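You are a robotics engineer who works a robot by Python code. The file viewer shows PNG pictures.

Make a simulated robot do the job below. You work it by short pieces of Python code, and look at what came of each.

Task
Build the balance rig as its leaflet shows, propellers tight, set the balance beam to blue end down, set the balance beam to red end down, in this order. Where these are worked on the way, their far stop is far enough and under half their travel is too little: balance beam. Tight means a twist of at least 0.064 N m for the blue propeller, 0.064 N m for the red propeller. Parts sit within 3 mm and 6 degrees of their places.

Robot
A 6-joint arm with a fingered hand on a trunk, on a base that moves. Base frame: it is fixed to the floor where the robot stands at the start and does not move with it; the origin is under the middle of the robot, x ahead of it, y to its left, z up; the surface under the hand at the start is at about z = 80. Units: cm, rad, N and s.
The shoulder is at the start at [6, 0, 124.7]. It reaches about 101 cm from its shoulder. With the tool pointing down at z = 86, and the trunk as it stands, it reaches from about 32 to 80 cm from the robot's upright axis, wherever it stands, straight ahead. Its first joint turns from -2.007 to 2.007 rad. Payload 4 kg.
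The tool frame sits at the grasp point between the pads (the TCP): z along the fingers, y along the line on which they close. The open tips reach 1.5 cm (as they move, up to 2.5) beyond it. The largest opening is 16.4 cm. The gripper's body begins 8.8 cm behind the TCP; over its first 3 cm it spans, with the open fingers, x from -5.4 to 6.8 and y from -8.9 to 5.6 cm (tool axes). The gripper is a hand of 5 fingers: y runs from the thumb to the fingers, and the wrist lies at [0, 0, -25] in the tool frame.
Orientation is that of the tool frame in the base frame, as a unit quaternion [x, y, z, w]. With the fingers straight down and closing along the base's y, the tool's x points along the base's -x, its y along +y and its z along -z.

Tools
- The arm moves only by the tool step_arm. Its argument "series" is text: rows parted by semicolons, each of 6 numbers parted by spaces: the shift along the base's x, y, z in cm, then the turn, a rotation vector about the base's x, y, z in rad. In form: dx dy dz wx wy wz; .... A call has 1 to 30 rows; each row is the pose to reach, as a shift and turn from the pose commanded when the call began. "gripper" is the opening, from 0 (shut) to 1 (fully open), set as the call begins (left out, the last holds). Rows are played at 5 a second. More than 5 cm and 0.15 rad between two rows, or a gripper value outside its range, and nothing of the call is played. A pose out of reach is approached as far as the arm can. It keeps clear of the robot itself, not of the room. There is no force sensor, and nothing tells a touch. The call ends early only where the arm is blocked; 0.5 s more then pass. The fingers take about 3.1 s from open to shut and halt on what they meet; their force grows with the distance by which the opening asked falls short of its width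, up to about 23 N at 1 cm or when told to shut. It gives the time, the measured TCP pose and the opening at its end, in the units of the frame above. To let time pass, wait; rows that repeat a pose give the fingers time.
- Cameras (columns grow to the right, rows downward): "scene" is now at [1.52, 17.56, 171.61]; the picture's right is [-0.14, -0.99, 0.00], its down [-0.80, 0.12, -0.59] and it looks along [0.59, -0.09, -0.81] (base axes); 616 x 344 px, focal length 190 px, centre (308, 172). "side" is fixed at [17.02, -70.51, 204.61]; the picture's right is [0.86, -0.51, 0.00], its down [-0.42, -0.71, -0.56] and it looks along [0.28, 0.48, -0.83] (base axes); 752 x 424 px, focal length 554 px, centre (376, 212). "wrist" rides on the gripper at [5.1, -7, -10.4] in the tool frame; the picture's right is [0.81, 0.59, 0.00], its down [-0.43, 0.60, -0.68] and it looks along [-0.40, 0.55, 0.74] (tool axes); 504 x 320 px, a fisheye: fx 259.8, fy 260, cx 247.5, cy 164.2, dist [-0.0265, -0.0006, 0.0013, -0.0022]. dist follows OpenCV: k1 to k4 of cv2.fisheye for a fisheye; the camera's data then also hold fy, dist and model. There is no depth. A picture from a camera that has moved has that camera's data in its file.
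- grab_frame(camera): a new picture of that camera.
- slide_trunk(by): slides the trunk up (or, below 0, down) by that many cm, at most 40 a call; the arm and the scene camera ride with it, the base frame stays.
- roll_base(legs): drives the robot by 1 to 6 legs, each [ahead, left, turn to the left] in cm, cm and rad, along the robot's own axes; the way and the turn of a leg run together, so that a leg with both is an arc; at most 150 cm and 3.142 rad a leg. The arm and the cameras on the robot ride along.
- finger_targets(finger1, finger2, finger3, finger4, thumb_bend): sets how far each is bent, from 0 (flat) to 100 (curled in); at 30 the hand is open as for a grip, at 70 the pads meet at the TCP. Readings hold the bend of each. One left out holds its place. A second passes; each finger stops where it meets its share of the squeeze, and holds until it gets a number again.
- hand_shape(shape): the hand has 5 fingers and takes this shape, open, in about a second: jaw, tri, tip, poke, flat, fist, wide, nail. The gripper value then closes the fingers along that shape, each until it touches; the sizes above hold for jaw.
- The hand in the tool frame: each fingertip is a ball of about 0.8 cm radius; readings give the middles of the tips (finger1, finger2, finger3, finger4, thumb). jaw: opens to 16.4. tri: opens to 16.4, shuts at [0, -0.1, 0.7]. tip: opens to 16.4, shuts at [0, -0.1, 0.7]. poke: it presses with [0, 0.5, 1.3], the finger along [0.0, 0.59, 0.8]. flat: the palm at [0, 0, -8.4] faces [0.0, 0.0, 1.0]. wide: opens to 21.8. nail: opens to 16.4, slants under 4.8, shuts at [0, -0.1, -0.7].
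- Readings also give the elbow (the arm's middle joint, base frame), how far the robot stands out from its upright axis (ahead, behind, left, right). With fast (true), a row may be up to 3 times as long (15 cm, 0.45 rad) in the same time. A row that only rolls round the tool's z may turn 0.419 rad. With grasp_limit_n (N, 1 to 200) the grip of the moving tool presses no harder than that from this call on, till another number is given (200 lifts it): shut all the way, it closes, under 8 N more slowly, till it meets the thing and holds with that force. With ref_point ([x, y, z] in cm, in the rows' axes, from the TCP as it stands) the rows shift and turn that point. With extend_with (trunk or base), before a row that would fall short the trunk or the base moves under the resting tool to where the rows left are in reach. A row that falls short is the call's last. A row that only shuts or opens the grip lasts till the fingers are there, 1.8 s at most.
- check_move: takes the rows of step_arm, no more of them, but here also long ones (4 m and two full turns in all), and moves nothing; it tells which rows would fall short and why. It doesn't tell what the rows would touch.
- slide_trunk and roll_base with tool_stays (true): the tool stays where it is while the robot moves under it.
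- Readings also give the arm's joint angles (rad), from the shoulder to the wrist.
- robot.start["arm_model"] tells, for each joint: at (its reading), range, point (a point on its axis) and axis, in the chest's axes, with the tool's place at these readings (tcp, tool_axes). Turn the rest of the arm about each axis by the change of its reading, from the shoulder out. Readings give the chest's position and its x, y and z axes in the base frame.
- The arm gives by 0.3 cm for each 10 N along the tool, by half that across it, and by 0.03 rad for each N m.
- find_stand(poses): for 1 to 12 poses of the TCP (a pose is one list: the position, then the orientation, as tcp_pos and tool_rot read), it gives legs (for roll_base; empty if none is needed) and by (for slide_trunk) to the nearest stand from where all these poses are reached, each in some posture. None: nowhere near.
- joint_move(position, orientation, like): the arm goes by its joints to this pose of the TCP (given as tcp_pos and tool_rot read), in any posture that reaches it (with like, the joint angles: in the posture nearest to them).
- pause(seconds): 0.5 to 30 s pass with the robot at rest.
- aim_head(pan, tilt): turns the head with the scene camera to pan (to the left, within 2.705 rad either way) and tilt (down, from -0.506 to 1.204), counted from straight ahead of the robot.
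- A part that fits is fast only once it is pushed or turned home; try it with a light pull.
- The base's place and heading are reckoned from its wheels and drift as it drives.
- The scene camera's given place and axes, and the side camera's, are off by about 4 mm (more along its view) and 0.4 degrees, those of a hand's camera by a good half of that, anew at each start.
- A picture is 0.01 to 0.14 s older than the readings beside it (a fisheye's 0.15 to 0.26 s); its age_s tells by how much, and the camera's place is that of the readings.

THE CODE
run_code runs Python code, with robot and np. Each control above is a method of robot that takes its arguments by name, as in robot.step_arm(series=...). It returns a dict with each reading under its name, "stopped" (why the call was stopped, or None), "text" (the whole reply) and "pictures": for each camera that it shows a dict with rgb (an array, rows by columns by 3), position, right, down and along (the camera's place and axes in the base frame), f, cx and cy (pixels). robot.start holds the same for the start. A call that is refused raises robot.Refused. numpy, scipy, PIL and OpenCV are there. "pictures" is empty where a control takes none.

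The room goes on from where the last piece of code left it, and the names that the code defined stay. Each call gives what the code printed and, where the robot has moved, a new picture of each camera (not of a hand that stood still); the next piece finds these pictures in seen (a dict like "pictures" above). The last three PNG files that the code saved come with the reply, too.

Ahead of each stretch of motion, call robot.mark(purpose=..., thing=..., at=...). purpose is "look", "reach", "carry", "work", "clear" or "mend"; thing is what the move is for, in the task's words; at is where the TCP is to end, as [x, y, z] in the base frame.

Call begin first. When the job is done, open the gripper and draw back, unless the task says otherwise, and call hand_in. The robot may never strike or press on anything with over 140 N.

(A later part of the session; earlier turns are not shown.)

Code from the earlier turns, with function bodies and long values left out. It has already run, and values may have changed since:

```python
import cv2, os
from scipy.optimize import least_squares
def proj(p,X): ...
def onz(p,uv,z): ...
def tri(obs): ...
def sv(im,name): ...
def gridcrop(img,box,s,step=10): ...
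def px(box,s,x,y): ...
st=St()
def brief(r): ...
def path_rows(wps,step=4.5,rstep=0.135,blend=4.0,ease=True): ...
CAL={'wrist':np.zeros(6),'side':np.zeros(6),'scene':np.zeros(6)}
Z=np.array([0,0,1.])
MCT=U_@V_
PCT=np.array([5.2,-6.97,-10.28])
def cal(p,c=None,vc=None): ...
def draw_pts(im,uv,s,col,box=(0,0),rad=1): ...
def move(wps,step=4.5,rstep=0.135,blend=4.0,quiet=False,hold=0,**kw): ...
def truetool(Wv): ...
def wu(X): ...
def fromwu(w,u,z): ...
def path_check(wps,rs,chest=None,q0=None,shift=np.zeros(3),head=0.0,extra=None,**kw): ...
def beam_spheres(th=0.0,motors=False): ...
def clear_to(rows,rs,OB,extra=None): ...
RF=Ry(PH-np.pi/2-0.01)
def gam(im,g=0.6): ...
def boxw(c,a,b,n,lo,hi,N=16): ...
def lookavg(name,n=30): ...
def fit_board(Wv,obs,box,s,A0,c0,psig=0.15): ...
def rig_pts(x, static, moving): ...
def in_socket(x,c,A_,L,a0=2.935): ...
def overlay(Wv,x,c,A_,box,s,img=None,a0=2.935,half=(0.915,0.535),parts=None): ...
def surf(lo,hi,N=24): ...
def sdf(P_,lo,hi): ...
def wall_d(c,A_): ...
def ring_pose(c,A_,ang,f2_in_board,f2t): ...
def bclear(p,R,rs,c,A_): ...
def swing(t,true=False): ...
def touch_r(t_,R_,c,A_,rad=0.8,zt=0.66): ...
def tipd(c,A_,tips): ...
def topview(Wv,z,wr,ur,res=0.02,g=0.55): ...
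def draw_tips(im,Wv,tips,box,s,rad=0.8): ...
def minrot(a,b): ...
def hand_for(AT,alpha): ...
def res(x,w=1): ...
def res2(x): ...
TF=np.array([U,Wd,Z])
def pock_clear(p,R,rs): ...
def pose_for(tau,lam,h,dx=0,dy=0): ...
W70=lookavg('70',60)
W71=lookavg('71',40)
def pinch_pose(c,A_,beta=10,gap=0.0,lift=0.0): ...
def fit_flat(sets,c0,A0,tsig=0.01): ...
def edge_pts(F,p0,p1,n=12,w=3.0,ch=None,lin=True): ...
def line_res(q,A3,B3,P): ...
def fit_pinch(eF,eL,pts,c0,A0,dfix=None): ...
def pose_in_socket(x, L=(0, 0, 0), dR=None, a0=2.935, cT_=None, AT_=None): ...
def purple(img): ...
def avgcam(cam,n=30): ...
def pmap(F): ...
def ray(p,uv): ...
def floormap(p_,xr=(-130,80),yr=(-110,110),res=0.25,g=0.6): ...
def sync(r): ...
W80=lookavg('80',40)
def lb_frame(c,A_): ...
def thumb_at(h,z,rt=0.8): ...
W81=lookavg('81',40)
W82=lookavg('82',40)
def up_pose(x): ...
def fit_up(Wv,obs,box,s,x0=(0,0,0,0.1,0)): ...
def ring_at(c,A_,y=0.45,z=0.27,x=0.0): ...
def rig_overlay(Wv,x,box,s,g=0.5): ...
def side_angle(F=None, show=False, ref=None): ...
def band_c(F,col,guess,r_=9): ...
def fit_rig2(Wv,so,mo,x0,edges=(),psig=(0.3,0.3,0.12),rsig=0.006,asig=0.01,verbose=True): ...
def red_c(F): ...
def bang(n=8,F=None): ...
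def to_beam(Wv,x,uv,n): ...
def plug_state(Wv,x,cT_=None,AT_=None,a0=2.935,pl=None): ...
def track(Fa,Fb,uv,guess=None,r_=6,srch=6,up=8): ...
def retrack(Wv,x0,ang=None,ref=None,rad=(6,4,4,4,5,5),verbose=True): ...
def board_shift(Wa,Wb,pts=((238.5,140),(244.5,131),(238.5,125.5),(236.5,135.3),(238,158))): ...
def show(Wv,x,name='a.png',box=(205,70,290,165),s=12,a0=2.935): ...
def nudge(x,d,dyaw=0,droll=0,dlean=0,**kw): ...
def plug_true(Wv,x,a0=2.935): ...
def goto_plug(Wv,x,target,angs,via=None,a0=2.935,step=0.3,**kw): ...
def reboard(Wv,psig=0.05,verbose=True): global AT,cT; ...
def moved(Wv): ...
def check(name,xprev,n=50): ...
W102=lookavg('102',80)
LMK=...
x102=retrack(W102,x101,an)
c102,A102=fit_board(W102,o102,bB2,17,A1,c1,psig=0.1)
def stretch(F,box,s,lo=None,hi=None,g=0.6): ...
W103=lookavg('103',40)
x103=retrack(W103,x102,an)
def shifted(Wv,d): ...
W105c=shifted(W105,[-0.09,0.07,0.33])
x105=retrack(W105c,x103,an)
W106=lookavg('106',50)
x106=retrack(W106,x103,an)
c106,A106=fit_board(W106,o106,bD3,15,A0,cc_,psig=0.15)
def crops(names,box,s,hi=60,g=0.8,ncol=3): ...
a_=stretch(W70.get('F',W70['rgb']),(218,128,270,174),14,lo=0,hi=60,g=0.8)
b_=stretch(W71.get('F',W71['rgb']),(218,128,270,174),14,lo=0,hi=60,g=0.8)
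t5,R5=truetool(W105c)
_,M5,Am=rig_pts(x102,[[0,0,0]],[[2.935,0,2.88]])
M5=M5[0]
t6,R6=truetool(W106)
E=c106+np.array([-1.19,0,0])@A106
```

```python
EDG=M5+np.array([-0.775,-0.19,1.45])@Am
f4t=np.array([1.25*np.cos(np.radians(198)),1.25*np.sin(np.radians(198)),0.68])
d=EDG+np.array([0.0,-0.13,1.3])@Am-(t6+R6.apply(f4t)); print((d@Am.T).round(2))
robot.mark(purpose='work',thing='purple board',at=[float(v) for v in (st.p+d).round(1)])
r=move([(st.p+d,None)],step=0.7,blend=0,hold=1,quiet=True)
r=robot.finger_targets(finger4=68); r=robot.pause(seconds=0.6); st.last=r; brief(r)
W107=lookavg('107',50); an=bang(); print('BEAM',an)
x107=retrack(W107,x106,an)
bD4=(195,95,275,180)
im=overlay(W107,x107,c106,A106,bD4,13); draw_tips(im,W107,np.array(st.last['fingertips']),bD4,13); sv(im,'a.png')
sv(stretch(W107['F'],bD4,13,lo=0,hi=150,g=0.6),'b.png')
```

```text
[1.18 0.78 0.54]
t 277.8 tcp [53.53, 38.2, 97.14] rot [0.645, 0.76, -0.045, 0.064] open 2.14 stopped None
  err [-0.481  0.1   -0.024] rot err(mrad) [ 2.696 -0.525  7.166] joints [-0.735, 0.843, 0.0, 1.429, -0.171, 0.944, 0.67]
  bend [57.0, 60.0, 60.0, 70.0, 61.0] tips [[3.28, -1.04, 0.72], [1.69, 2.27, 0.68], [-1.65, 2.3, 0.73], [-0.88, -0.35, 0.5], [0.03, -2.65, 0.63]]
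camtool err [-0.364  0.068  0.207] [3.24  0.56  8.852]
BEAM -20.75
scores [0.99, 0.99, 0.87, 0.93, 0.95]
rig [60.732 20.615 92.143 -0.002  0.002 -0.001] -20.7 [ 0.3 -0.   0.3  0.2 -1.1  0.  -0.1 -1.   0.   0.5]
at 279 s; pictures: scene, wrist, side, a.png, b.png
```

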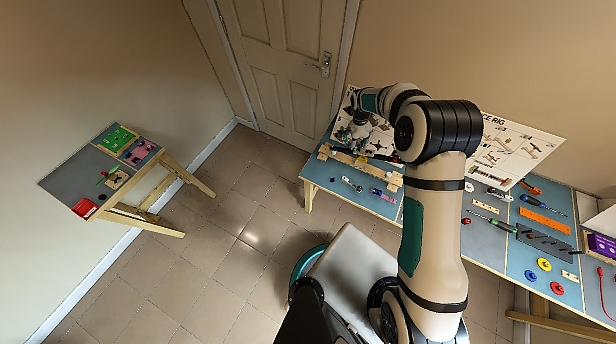

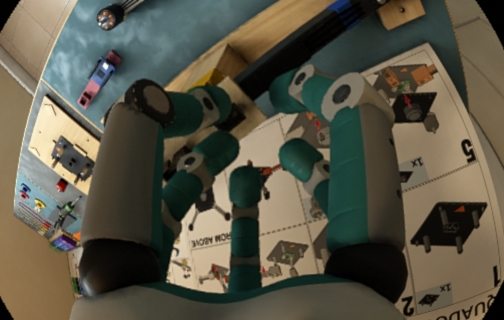

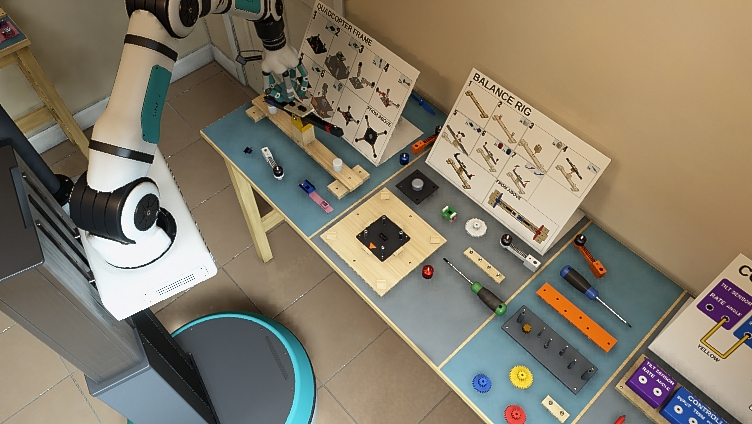

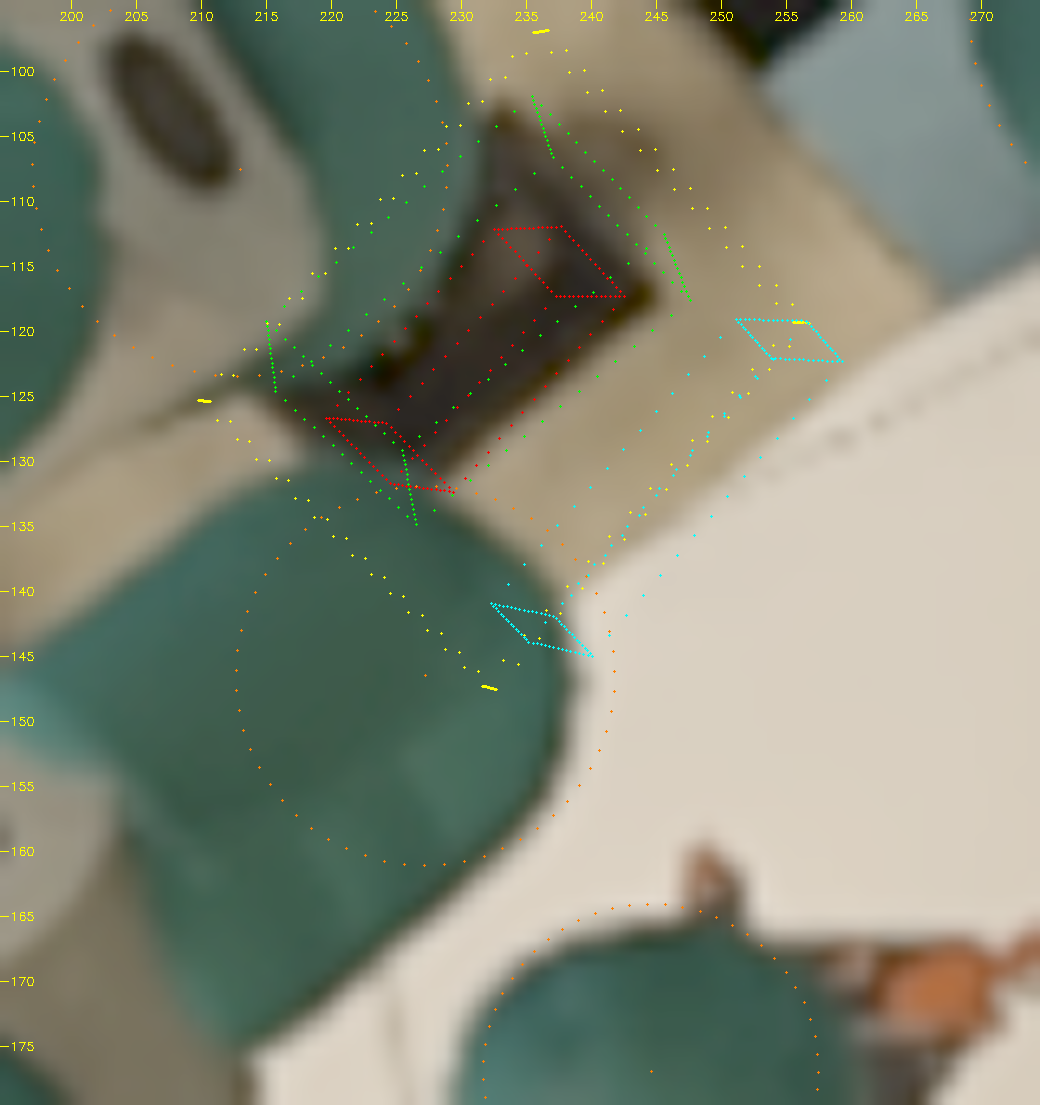

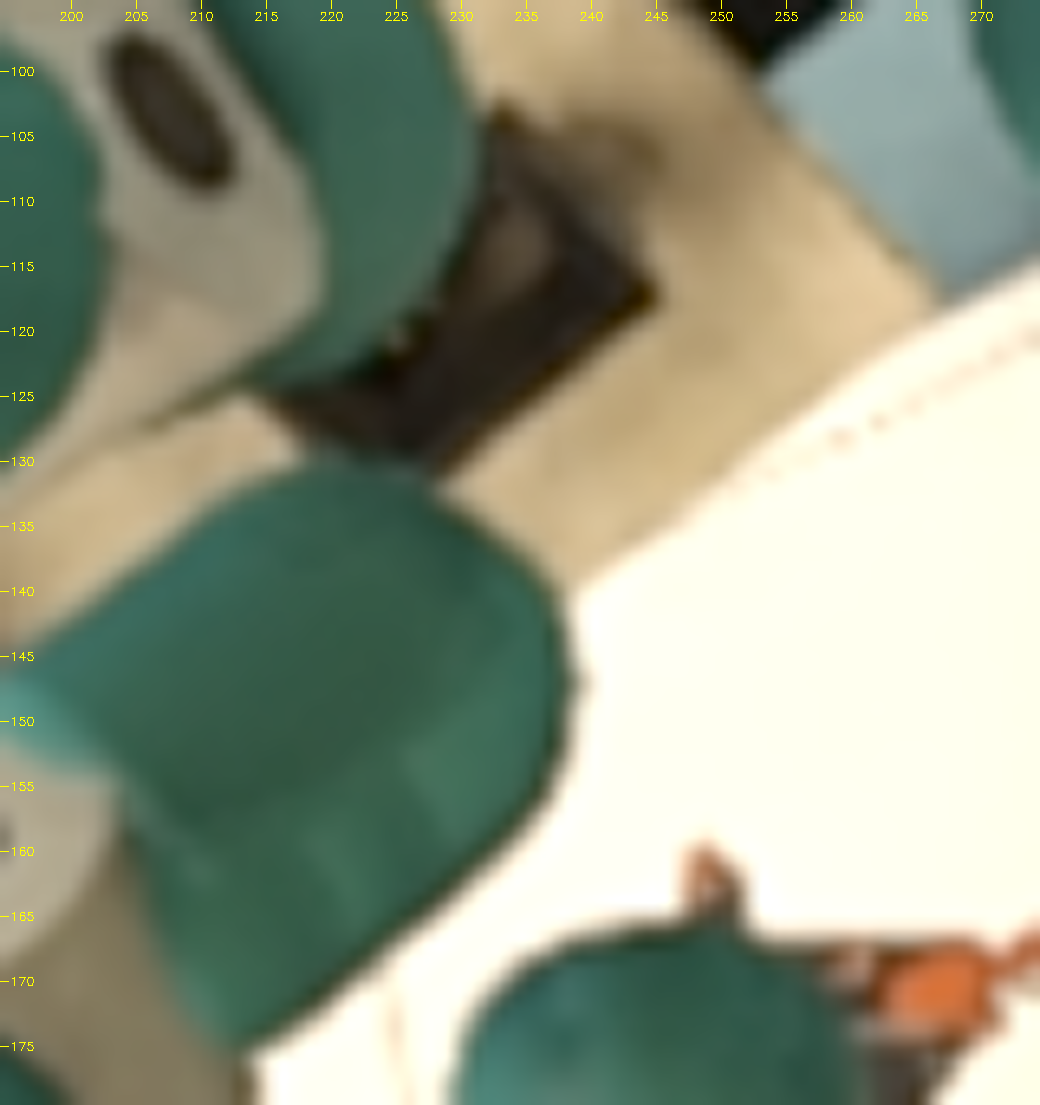

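```python
Sv=avgcam('side',25); Cv=avgcam('scene',25)
a_=gridcrop(gam(Sv['rgb'],0.8),(215,120,315,200),8,10); b_=gridcrop(gam(Cv['rgb'],0.8),(305,140,385,204),10,10)
sv(np.hstack([a_,b_]),'a.png')
sv(stretch(W107['F'],(208,96,252,138),24,lo=10,hi=70,g=0.9),'b.png')
sv(cv2.resize(gam(W107['rgb'],0.7),None,fx=2.4,fy=2.4,interpolation=cv2.INTER_CUBIC),'c.png')
```

```text
at 279 s; pictures: a.png, b.png, c.png
```

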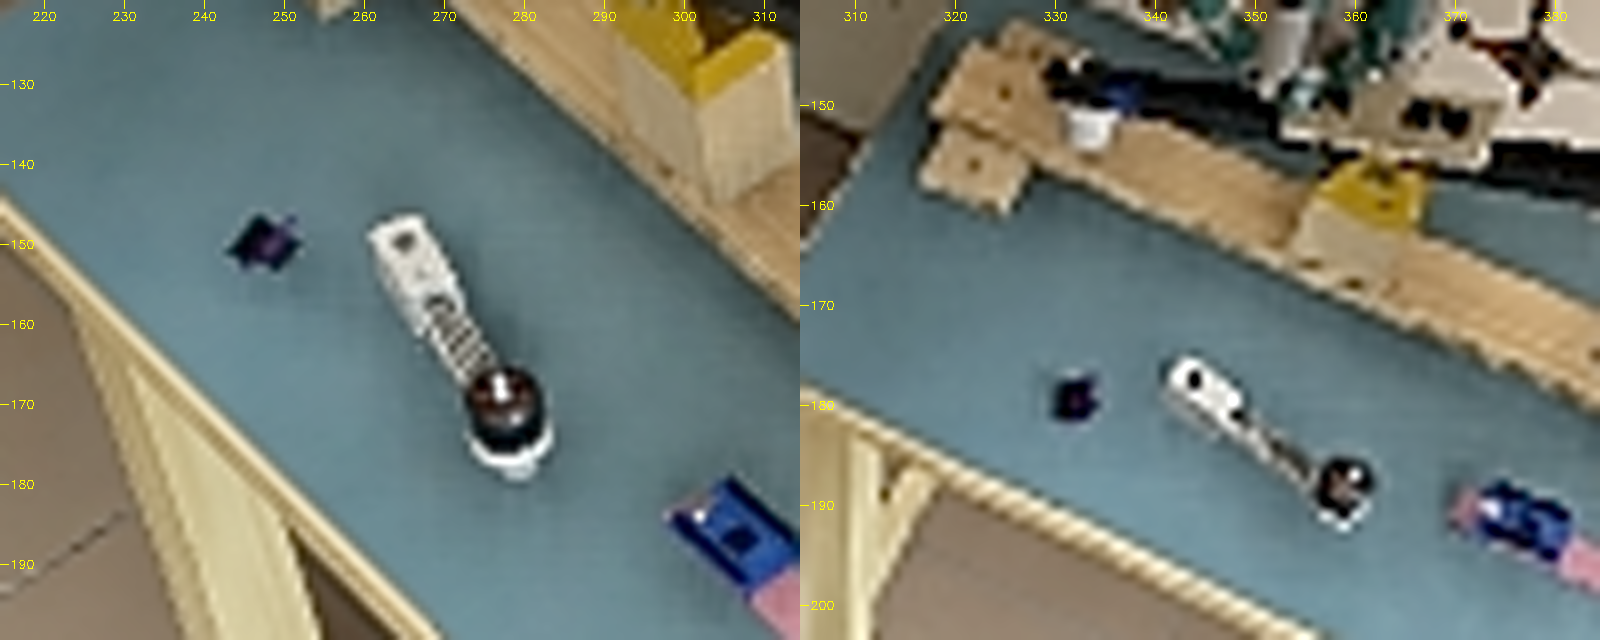

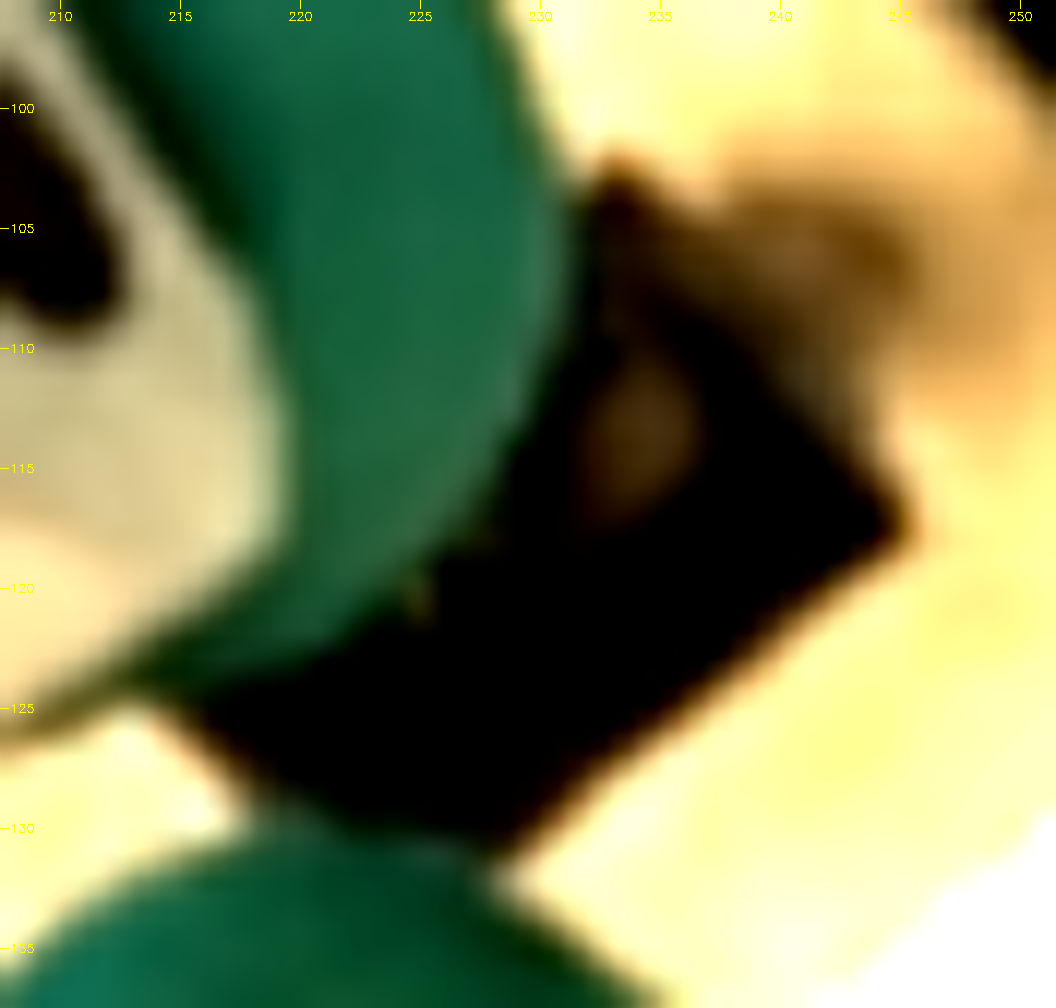

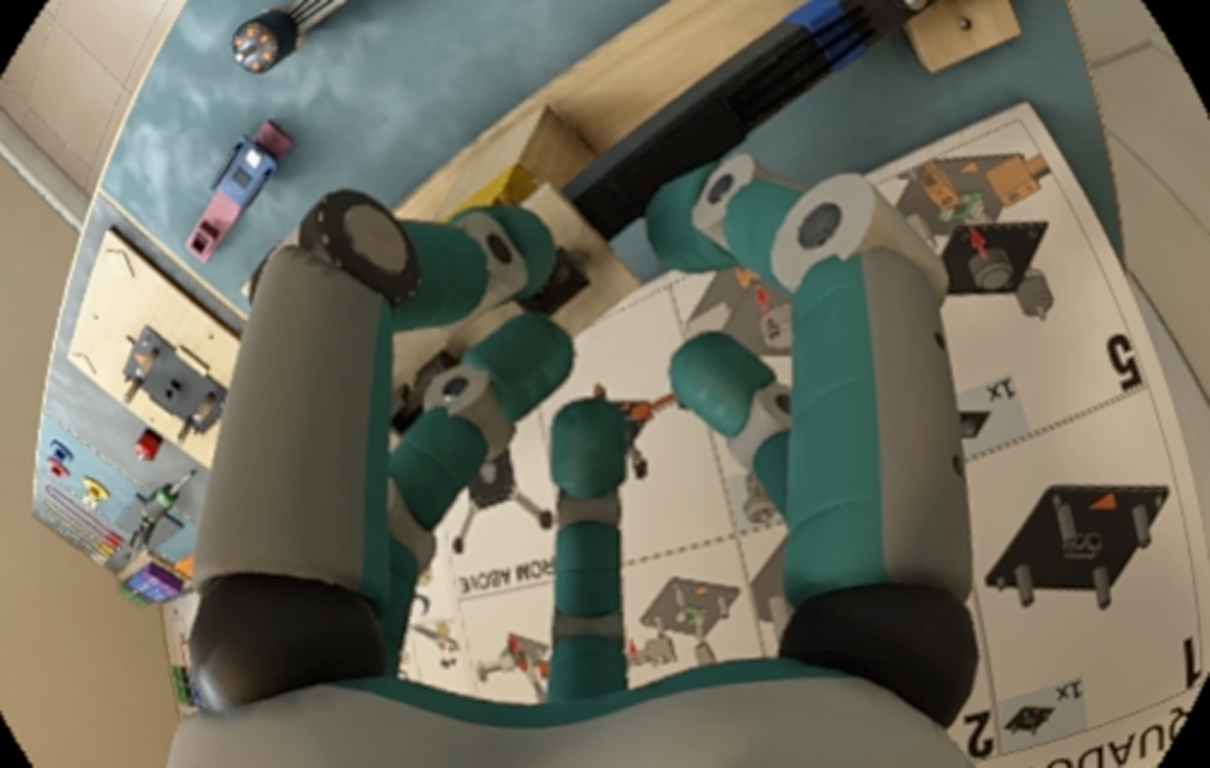

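```python
Xs=onz(cal(Sv),(247.6,149.8),80.5); Xc=onz(cal(Cv),(332,179.3),80.5); print(wu(Xs),wu(Xc))
# references: motor of the spare arm and the blue board
print(wu(onz(cal(Sv),(265,149.5),81)),wu(onz(cal(Cv),(344,177.3),81)))
print(wu(st.p), RF.as_matrix().T@TF.T if 'TF' in globals() else None)
print(TF)
print(CAL, PCT, MCT)
```

```text
[46.366 30.286 80.5  ] [46.281 30.12  80.5  ]
[49.971 26.551 81.   ] [49.969 25.058 81.   ]
[60.793 25.943 97.164] [[ 1.    0.01  0.  ]
 [-0.01  1.    0.  ]
 [ 0.    0.   -1.  ]]
[[-0.209  0.978  0.   ]
 [ 0.978  0.209  0.   ]
 [ 0.     0.     1.   ]]
{'wrist': array([ 0.097,  0.236, -0.191,  0.001,  0.   , -0.003]), 'side': array([ 0.246, -0.163,  0.563, -0.001,  0.002,  0.   ]), 'scene': array([ 0.606, -0.045,  0.375, -0.007,  0.002,  0.001])} [  5.2   -6.97 -10.28] [[ 0.809  0.588  0.001]
 [-0.431  0.595 -0.678]
 [-0.399  0.548  0.735]]
at 279 s; pictures: none, as the robot has not moved
```

```python
PBD=fromwu(46.3,30.1,80.5)
hovB=fromwu(47.3,29.2,87.0)
robot.mark(purpose='mend',thing='purple board',at=[float(v) for v in hovB.round(1)])
r=move([(st.p+fromwu(-1.2,-0.3,0.7),None)],step=0.7,hold=2,gripper=0.36,quiet=True)
W108=lookavg('108',60)
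r=move([(fromwu(52.5,27.0,97.6),None)],step=2.5,hold=1)
W109=lookavg('109',60)
x108=retrack(W108,x107,-20.75)
for nm,Wv in (('a.png',W108),('b.png',W109)):
    uv=proj(cal(Wv),M5)[0]; print(uv); bx=(int(uv[0])-26,int(uv[1])-24,int(uv[0])+26,int(uv[1])+20)
    sv(stretch(Wv['F'],bx,22,lo=8,hi=85,g=0.8),nm); print(bx)
```

```text
camtool err [-0.429  0.041  0.282] [ 4.881  0.061 10.526]
t 281.3 tcp [45.28, 37.49, 97.59] rot [0.645, 0.76, -0.044, 0.065] open 5.89 stopped None
  err [-0.401  0.093 -0.01 ] rot err(mrad) [ 2.916 -3.336  7.388] joints [-0.826, 0.691, 0.0, 1.703, -0.178, 0.838, 0.78]
  bend [56.0, 56.0, 56.0, 56.0, 56.0] tips [[3.59, -1.19, 0.61], [2.19, 3.01, 0.67], [-2.17, 2.93, 0.64], [-3.53, -1.24, 0.59], [0.01, -3.63, 0.75]]
camtool err [-0.37  -0.04  -0.003] [ 5.697 -1.851 10.802]
scores [0.96, 0.97, 0.94, 0.94, 0.9]
rig [60.746 20.613 92.156  0.001  0.001 -0.002] -20.7 [ 0.1 -0.1  0.   0.4  0.4 -0.2 -0.2 -0.4 -0.5  0.8]
[247.69  123.535]
(221, 99, 273, 143)
[286.691 187.089]
(260, 163, 312, 207)
at 281 s; pictures: scene, wrist, side, a.png, b.png
```

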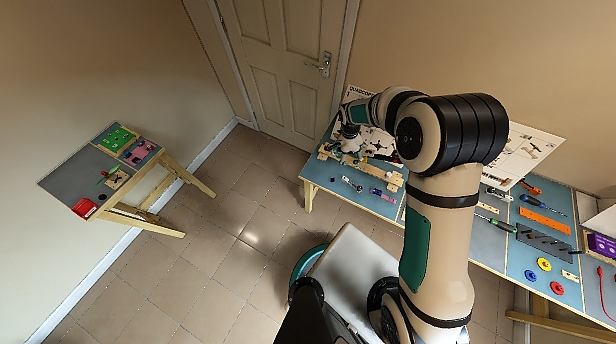

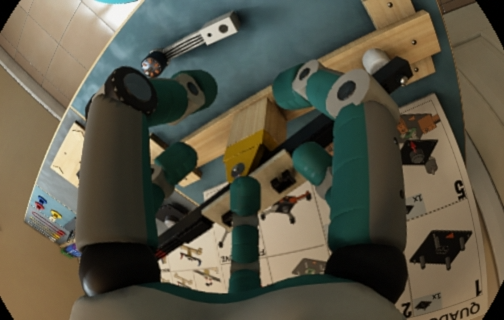

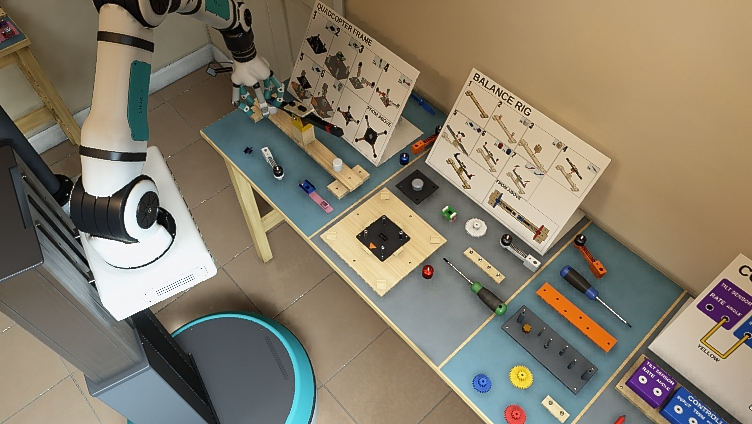

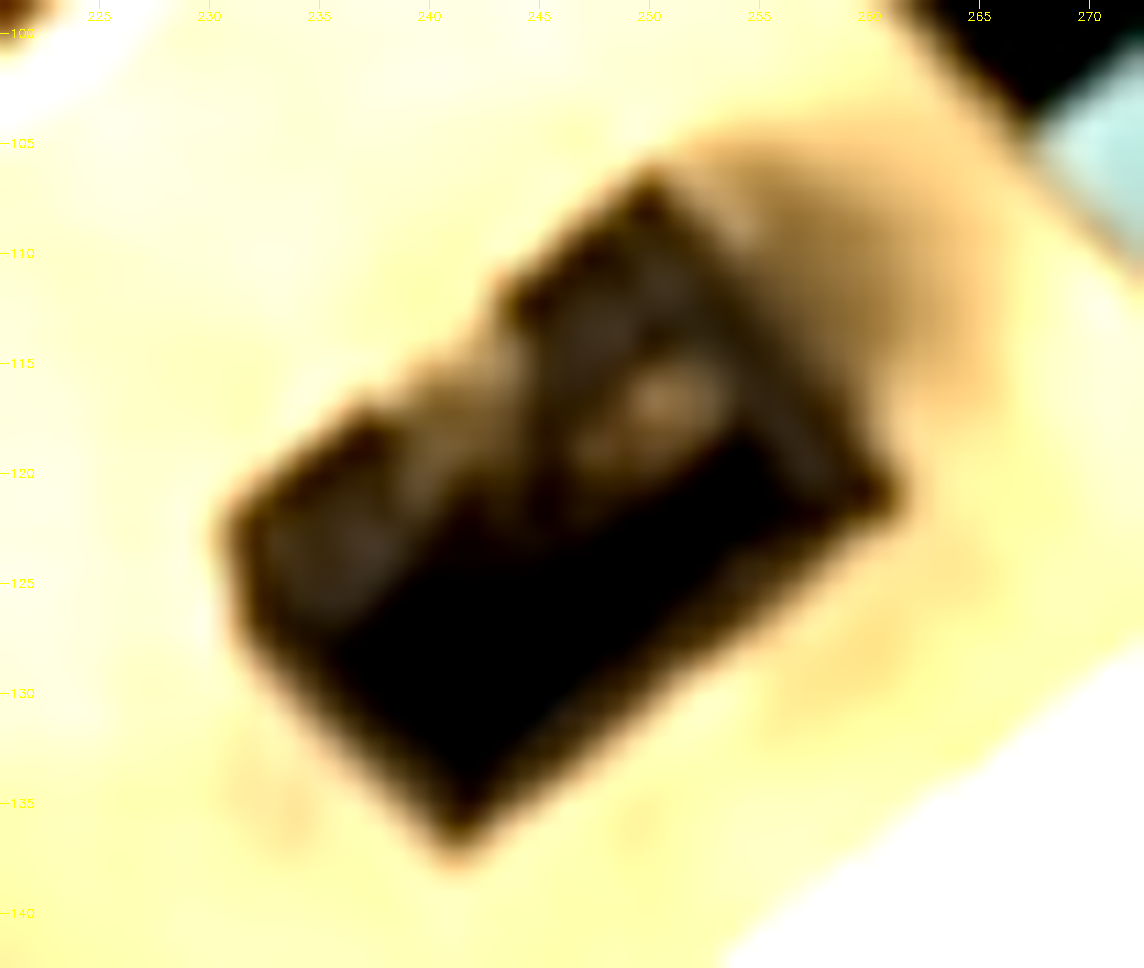

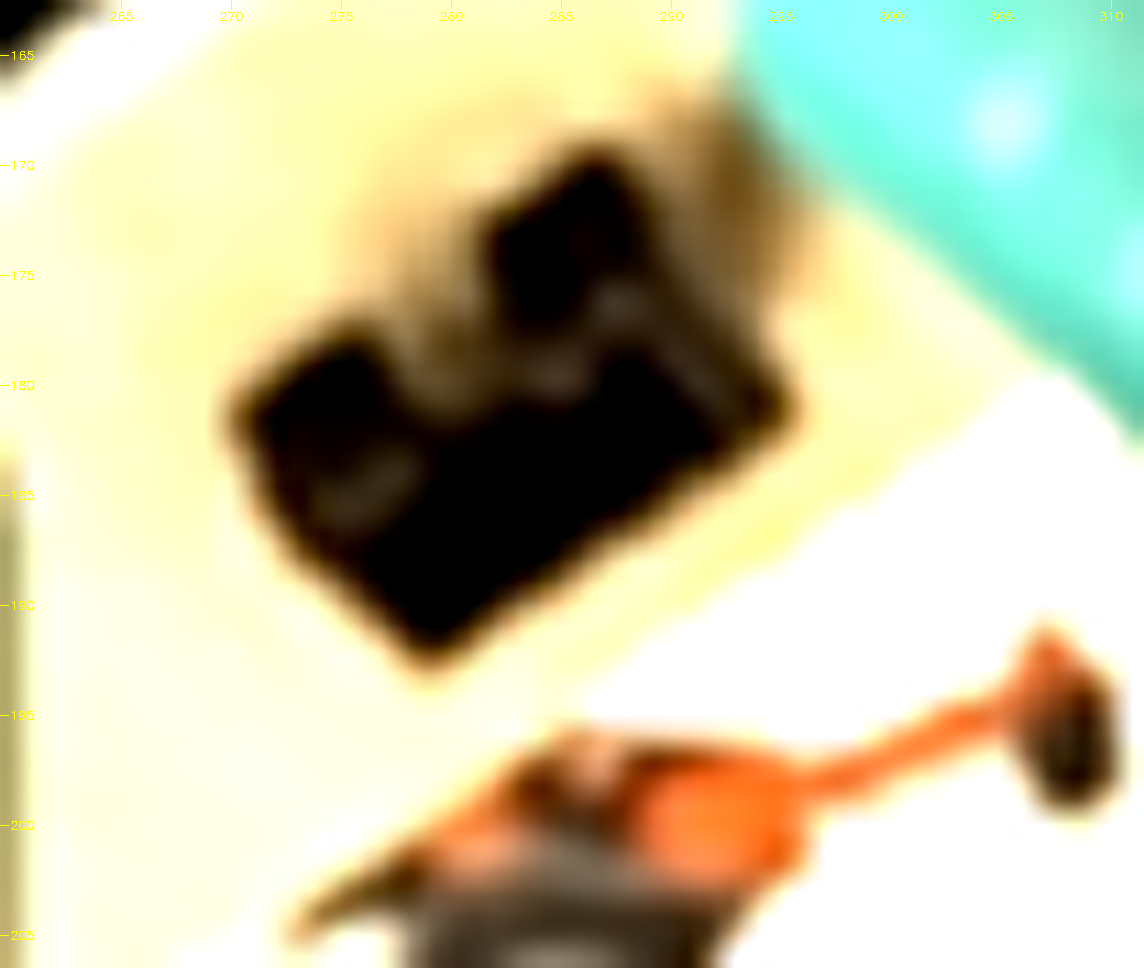

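```python
b8=(221,99,273,143); b9=(260,163,312,207)
s8={'FLb':(652,158),'Lr':(493,290),'Rl':(368,393),'FRb':(213,525),'FRt':(236,630),'BRt':(455,878),'BLt':(917,500),'BLb':(866,380)}
s9={'FLb':(600,133),'Lr':(468,228),'Rl':(355,313),'FRb':(213,410),'FRt':(276,555),'BRt':(430,687),'BLt':(810,412)}
def sock_pts(hl,hw,h,m):
    return {'FLb':(hl,-hw,-h),'Lr':(m,-hw,-h),'Rl':(-m,-hw,-h),'FRb':(-hl,-hw,-h),'FRt':(-hl,-hw,0),'BRt':(-hl,hw,0),'BLt':(hl,hw,0),'BLb':(hl,hw,-h)}
def fs(x,views):
    P_=sock_pts(*x[3:7]); out=[]
    for Wv,bx,ss in views:
        for k,uv in ss.items(): out.append(proj(cal(Wv),M5+(x[:3]+np.array(P_[k]))@Am)[0]-px(bx,22,*uv))
    return np.concatenate(out)
s_=least_squares(fs,[0,0,0,.915,.535,.83,.27],args=([(W108,b8,s8),(W109,b9,s9)],)); print(s_.x.round(3),s_.fun.round(1))
for k in s9:
    X,e=tri([(cal(W108),px(b8,22,*s8[k])),(cal(W109),px(b9,22,*s9[k]))]); print(k,((X-M5)@Am.T).round(2),e)
print(((cal(W108)['position']-M5)@Am.T).round(2),((cal(W109)['position']-M5)@Am.T).round(2))
```

```text
[-0.272  0.518 -1.02   0.996  0.583  0.899  0.286] [ 0.2 -0.1  0.1 -0.1 -0.1  0.  -0.2 -0.1  0.1  0.5  0.4 -0.8  0.2 -0.2
 -0.1  0.2 -0.  -0.1 -0.3  0.2 -0.1 -0.   0.2  0.1 -0.3 -0.2 -0.2  0.3
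  0.   0.3]
FLb [ 0.72 -0.08 -1.88] [array([ 0.1, -0.1]), array([-0.1,  0. ])]
Lr [ 0.02 -0.05 -1.93] [array([ 0.2, -0.1]), array([-0.2,  0.1])]
Rl [-0.55 -0.07 -1.9 ] [array([ 0., -0.]), array([-0.,  0.])]
FRb [-1.29 -0.02 -1.99] [array([-0.1,  0.1]), array([ 0.1, -0.1])]
FRt [-1.19 -0.2  -0.81] [array([-0.,  0.]), array([ 0., -0.])]
BRt [-1.32  1.2  -1.15] [array([ 0.5, -0.3]), array([-0.4,  0.3])]
BLt [ 0.71  1.16 -1.12] [array([ 0.2, -0.1]), array([-0.1,  0.1])]
[ 2.94 -7.82 15.65] [  4.29 -14.94  15.86]
at 281 s; pictures: none, as the robot has not moved
```

```python
r=robot.pause(seconds=0.5); st.last=r; brief(r)
W110=lookavg('110',60)
for uv in [(286,169),(279,193),(262,135),(165,65),(415,70)]:
    print(uv,track(W109['F'],W110['F'],np.array(uv,float),r_=6,srch=6))
sv(stretch(W110['F'],b9,22,lo=8,hi=85,g=0.8),'b.png')
```

```text
t 281.8 tcp [45.32, 37.47, 97.6] rot [0.645, 0.76, -0.045, 0.063] open 5.89 stopped None
  err [-0.361  0.073  0.   ] rot err(mrad) [3.992 0.991 7.073] joints [-0.826, 0.691, 0.0, 1.702, -0.176, 0.84, 0.778]
  bend [56.0, 56.0, 56.0, 56.0, 56.0] tips [[3.59, -1.19, 0.61], [2.19, 3.01, 0.67], [-2.17, 2.93, 0.64], [-3.53, -1.24, 0.59], [0.01, -3.63, 0.75]]
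camtool err [-0.343 -0.066  0.001] [ 5.696  0.162 10.128]
(286, 169) (array([288.5  , 173.875]), 0.9903488755226135)
(279, 193) (array([281.5  , 197.375]), 0.9966387748718262)
(262, 135) (array([264.375, 141.   ]), 0.9760114550590515)
(165, 65) (array([167.875,  68.75 ]), 0.9840882420539856)
(415, 70) (array([416.  ,  74.75]), 0.9834462404251099)
at 282 s; pictures: scene, wrist, side, b.png
```

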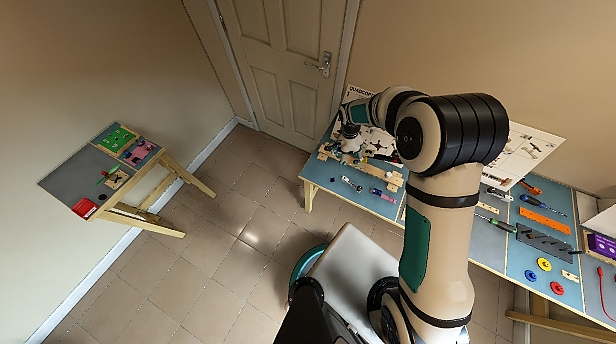

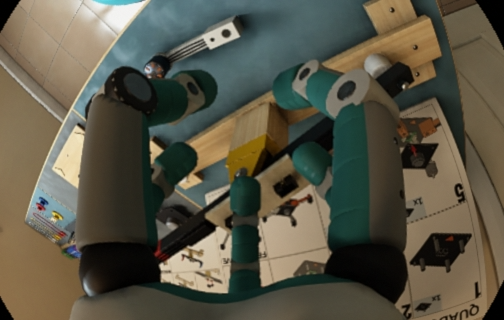

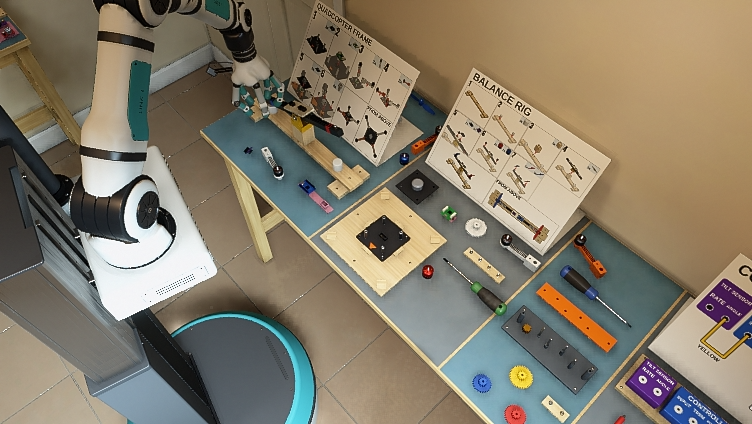

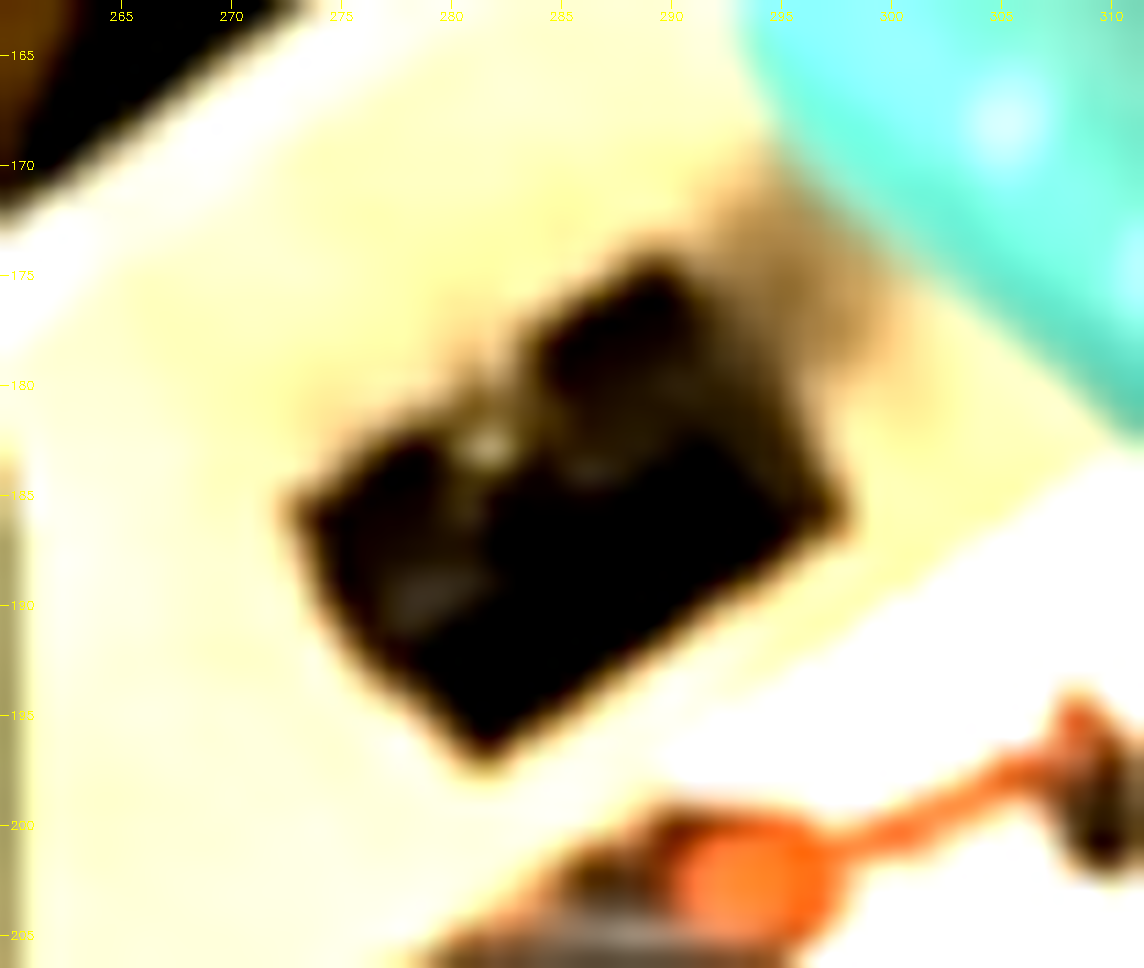

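```python
s10={k:(v[0]+2.5*22,v[1]+4.65*22) for k,v in s9.items()}
s10={'FLb':(657,243),'Lr':(515,340),'FRb':(272,500),'FRt':(335,655),'BRt':(485,783),'BLt':(860,518)}
s_=least_squares(fs,[0,0,0,.915,.535,.83,.27],args=([(W108,b8,s8),(W110,b9,s10)],)); print(s_.x.round(3),s_.fun.round(1))
xs110=s_.x.copy()
def lookp(name,n=24,rep=1):
    Fs=[]
    for i in range(rep):
        r=robot.pause(seconds=0.5); st.last=r
        v=lookavg(name,n) if i==rep-1 else avgcam('wrist',n)
        Fs.append(v['F'])
    v['F']=np.mean(Fs,0); v['rgb']=np.clip(v['F']+.5,0,255).astype(np.uint8); v['tips']=np.array(r['fingertips']); v['err']=np.array(r['tcp_pos'])-st.p
    print('t',r['time'],'err',v['err'].round(2),'in beam',(v['err']@Am.T).round(2),'bend',r['bend'],'open',r['opening']); return v
for nm in ['W107','W108','W110']:
    Wv=globals()[nm]; print(nm,proj(cal(Wv),M5+(xs110[:3]+np.array(list(sock_pts(*xs110[3:]).values())))@Am).round(1).tolist())
```

```text
[-0.018 -0.165  0.35   0.914  0.536  0.834  0.251] [ 0.1 -0.  -0.2  0.  -0.  -0.1 -0.3 -0.1  0.   0.6  0.3 -0.6  0.1 -0.
 -0.2  0.3 -0.1 -0.3  0.1 -0.2  0.3  0.4 -0.2 -0.3 -0.   0.2  0.1  0.1]
W107 [[234.0, 101.5], [226.3, 108.0], [220.5, 112.9], [213.1, 119.3], [213.7, 124.9], [224.9, 135.4], [246.4, 117.7], [244.4, 112.5]]
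W108 [[250.2, 105.6], [242.8, 111.7], [237.2, 116.3], [229.9, 122.3], [231.3, 127.8], [241.5, 137.8], [262.3, 121.2], [259.7, 116.0]]
W110 [[289.3, 173.2], [283.0, 177.8], [278.3, 181.2], [272.2, 185.6], [274.6, 192.0], [281.5, 198.3], [298.7, 186.1], [295.7, 180.0]]
at 282 s; pictures: none, as the robot has not moved
```

```python
SOCK=M5+xs110[:3]@Am; AmS=Am.copy(); print(SOCK,wu(SOCK))
print(proj(cal(W110),PBD))
hovB=fromwu(46.0,30.0,84.5)
path_check([(hovB,RF)],[3.75]*5)
print(clear_to(path_rows([(fromwu(47,29,92),None),(hovB,RF)]),[3.75]*5,beam_spheres(np.radians(-20.8))))
r=move([(fromwu(47,29,92),None),(hovB,RF)],quiet=True)
W111=lookp('111')
uv=proj(cal(W111),PBD)[0]; print(uv); bE1=(int(uv[0])-32,int(uv[1])-30,int(uv[0])+32,int(uv[1])+30); print(bE1)
sv(stretch(W111['F'],bE1,16,lo=0,hi=170,g=0.7),'a.png')
```

```text
[54.027 36.663 94.159] [60.507 24.535 94.159]
[[251.301 -24.768]]
5 rows; ik ok True hand {'wall': 42.4, 'table': 3.0, 'quad': 19.5, 'rig': 43.5} arm {'wall': 43.7, 'table': 25.5, 'quad': 30.3, 'rig': 53.1} 
  q end [-0.867  0.876  0.     1.822  0.001  0.444  0.665] qmin [-0.867  0.719  0.     1.716 -0.162  0.444  0.665] qmax [-0.819  0.876  0.     1.822  0.001  0.79   0.775]
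[4.1 5.5 5.5 6.  6.7]
camtool err [-0.404 -0.045  0.225] [ 1.514 -0.1    9.099]
t 283.6 err [-0.42  0.    0.21] in beam [ 0.01 -0.41  0.23] bend [56.0, 56.0, 56.0, 56.0, 56.0] open 5.89
[248.527 112.476]
(216, 82, 280, 142)
at 284 s; pictures: scene, wrist, side, a.png
```

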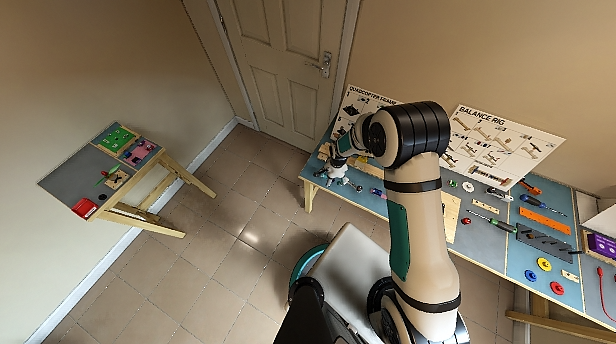

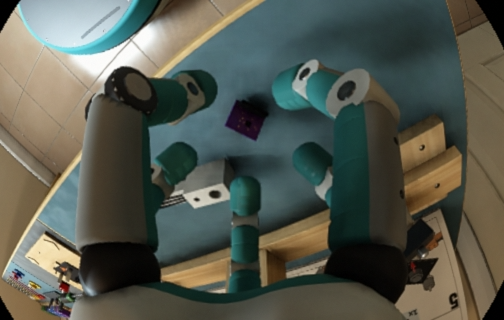

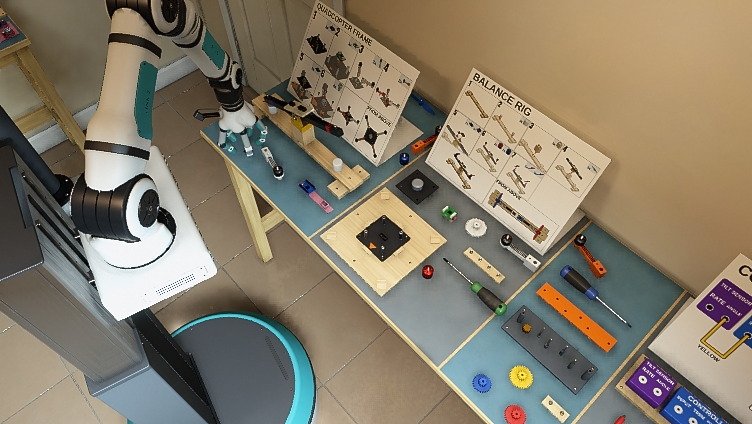

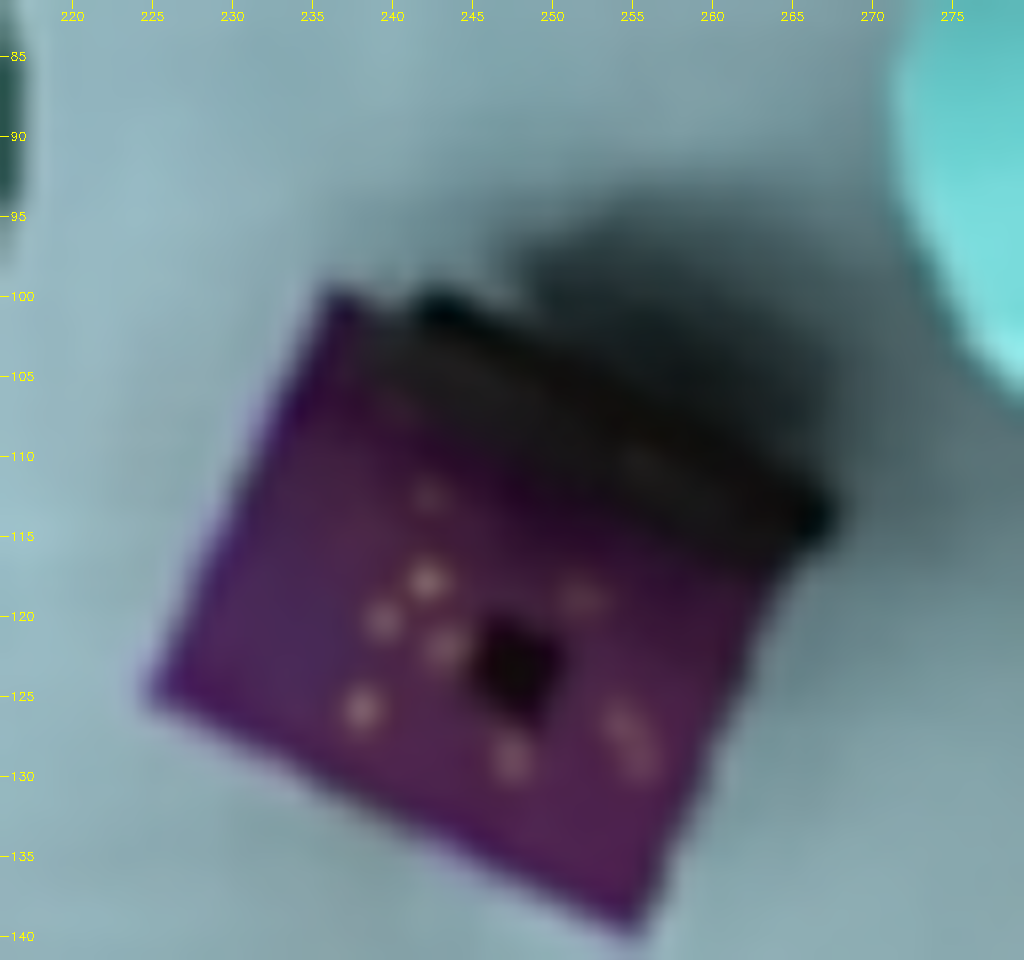

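```python
o111=[(LMK['chip'],(517,670),1),(LMK['d1'],(363,708),1),(LMK['d6'],(384,620),1),(LMK['d2'],(427,580),1),(LMK['d3'],(428,495),1),(LMK['d4'],(580,598),1),(LMK['d7'],(640,767),1),(LMK['d8'],(620,720),1),(LMK['d5'],(512,758),1),
([-1.19,-.98,0],(638,950),.7),([1.19,-.98,0],(135,697),.7),([1.19,.98,-.1],(330,278),.5),([.92,.95,.67],(436,280),.5),([-.92,.95,.67],(848,505),.5)]
W111c=shifted(W111,[0,0,0.15])
q=cal(W111c); a1_=onz(q,px(bE1,16,135,697),81.2)-onz(q,px(bE1,16,638,950),81.2); a1_/=np.linalg.norm(a1_); b1_=np.cross(a1_,Z)
for lean in (0,40):
    th=np.radians(lean); A0=np.array([a1_,np.cos(th)*b1_-np.sin(th)*Z,np.sin(th)*b1_+np.cos(th)*Z])
    c111,A111=fit_board(W111c,o111,bE1,16,A0,onz(q,px(bE1,16,485,600),80.7),psig=0.4)
    print(wu(c111).round(2),(A111@TF.T).round(3))
    print('z of plug back-bottom, pcb back-bottom, header back-top',[(round(float((c111+np.array(v)@A111)[2]),2)) for v in ([0,.275,-.91],[0,-.275,-.91],[0,.98,-.16],[0,.95,.67])])
im=gridcrop(gam(W111['rgb'],0.5),bE1,16,5)
for lo,hi,col in [([-1.19,-.98,-.16],[1.19,.98,0],(255,255,0)),([-.92,.68,0],[.92,.95,.67],(0,255,255)),([-.65,-.275,-.91],[.65,.275,-.16],(255,0,0))]: draw_pts(im,proj(q,boxw(c111,*A111,lo,hi)),16,col,bE1,1)
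sv(im,'a.png'); sv(topview(W111c,80.6,(38,56),(20,38),res=0.02),'b.png')
```

```text
board [ 0.     0.006  0.111 -0.633 -0.449 -0.006] [-0.1  0.2 -0.1  0.3 -0.1 -0.2  0.2  0.   0.3  0.1  0.1 -0.1  0.2 -0.4
  0.1  0.  -0.6  0.  -0.1  0.1  0.1 -0.1 -0.1  0.   0.2 -0.  -0.7 -0.3]
[46.58 29.68 80.81] [[-0.374 -0.927 -0.02 ]
 [ 0.667 -0.254 -0.7  ]
 [ 0.644 -0.275  0.714]]
z of plug back-bottom, pcb back-bottom, header back-top [79.97, 80.35, 80.01, 80.62]
board [-0.001  0.006  0.113 -0.059 -0.063 -0.   ] [-0.1  0.2 -0.1  0.3 -0.1 -0.2  0.2  0.   0.3  0.1  0.1 -0.1  0.2 -0.4
  0.1  0.  -0.6  0.  -0.1  0.1  0.1 -0.1 -0.1  0.   0.2 -0.  -0.7 -0.3]
[46.58 29.68 80.81] [[-0.373 -0.928 -0.02 ]
 [ 0.663 -0.252 -0.705]
 [ 0.649 -0.276  0.709]]
z of plug back-bottom, pcb back-bottom, header back-top [79.97, 80.36, 80.01, 80.62]
at 284 s; pictures: a.png, b.png
```

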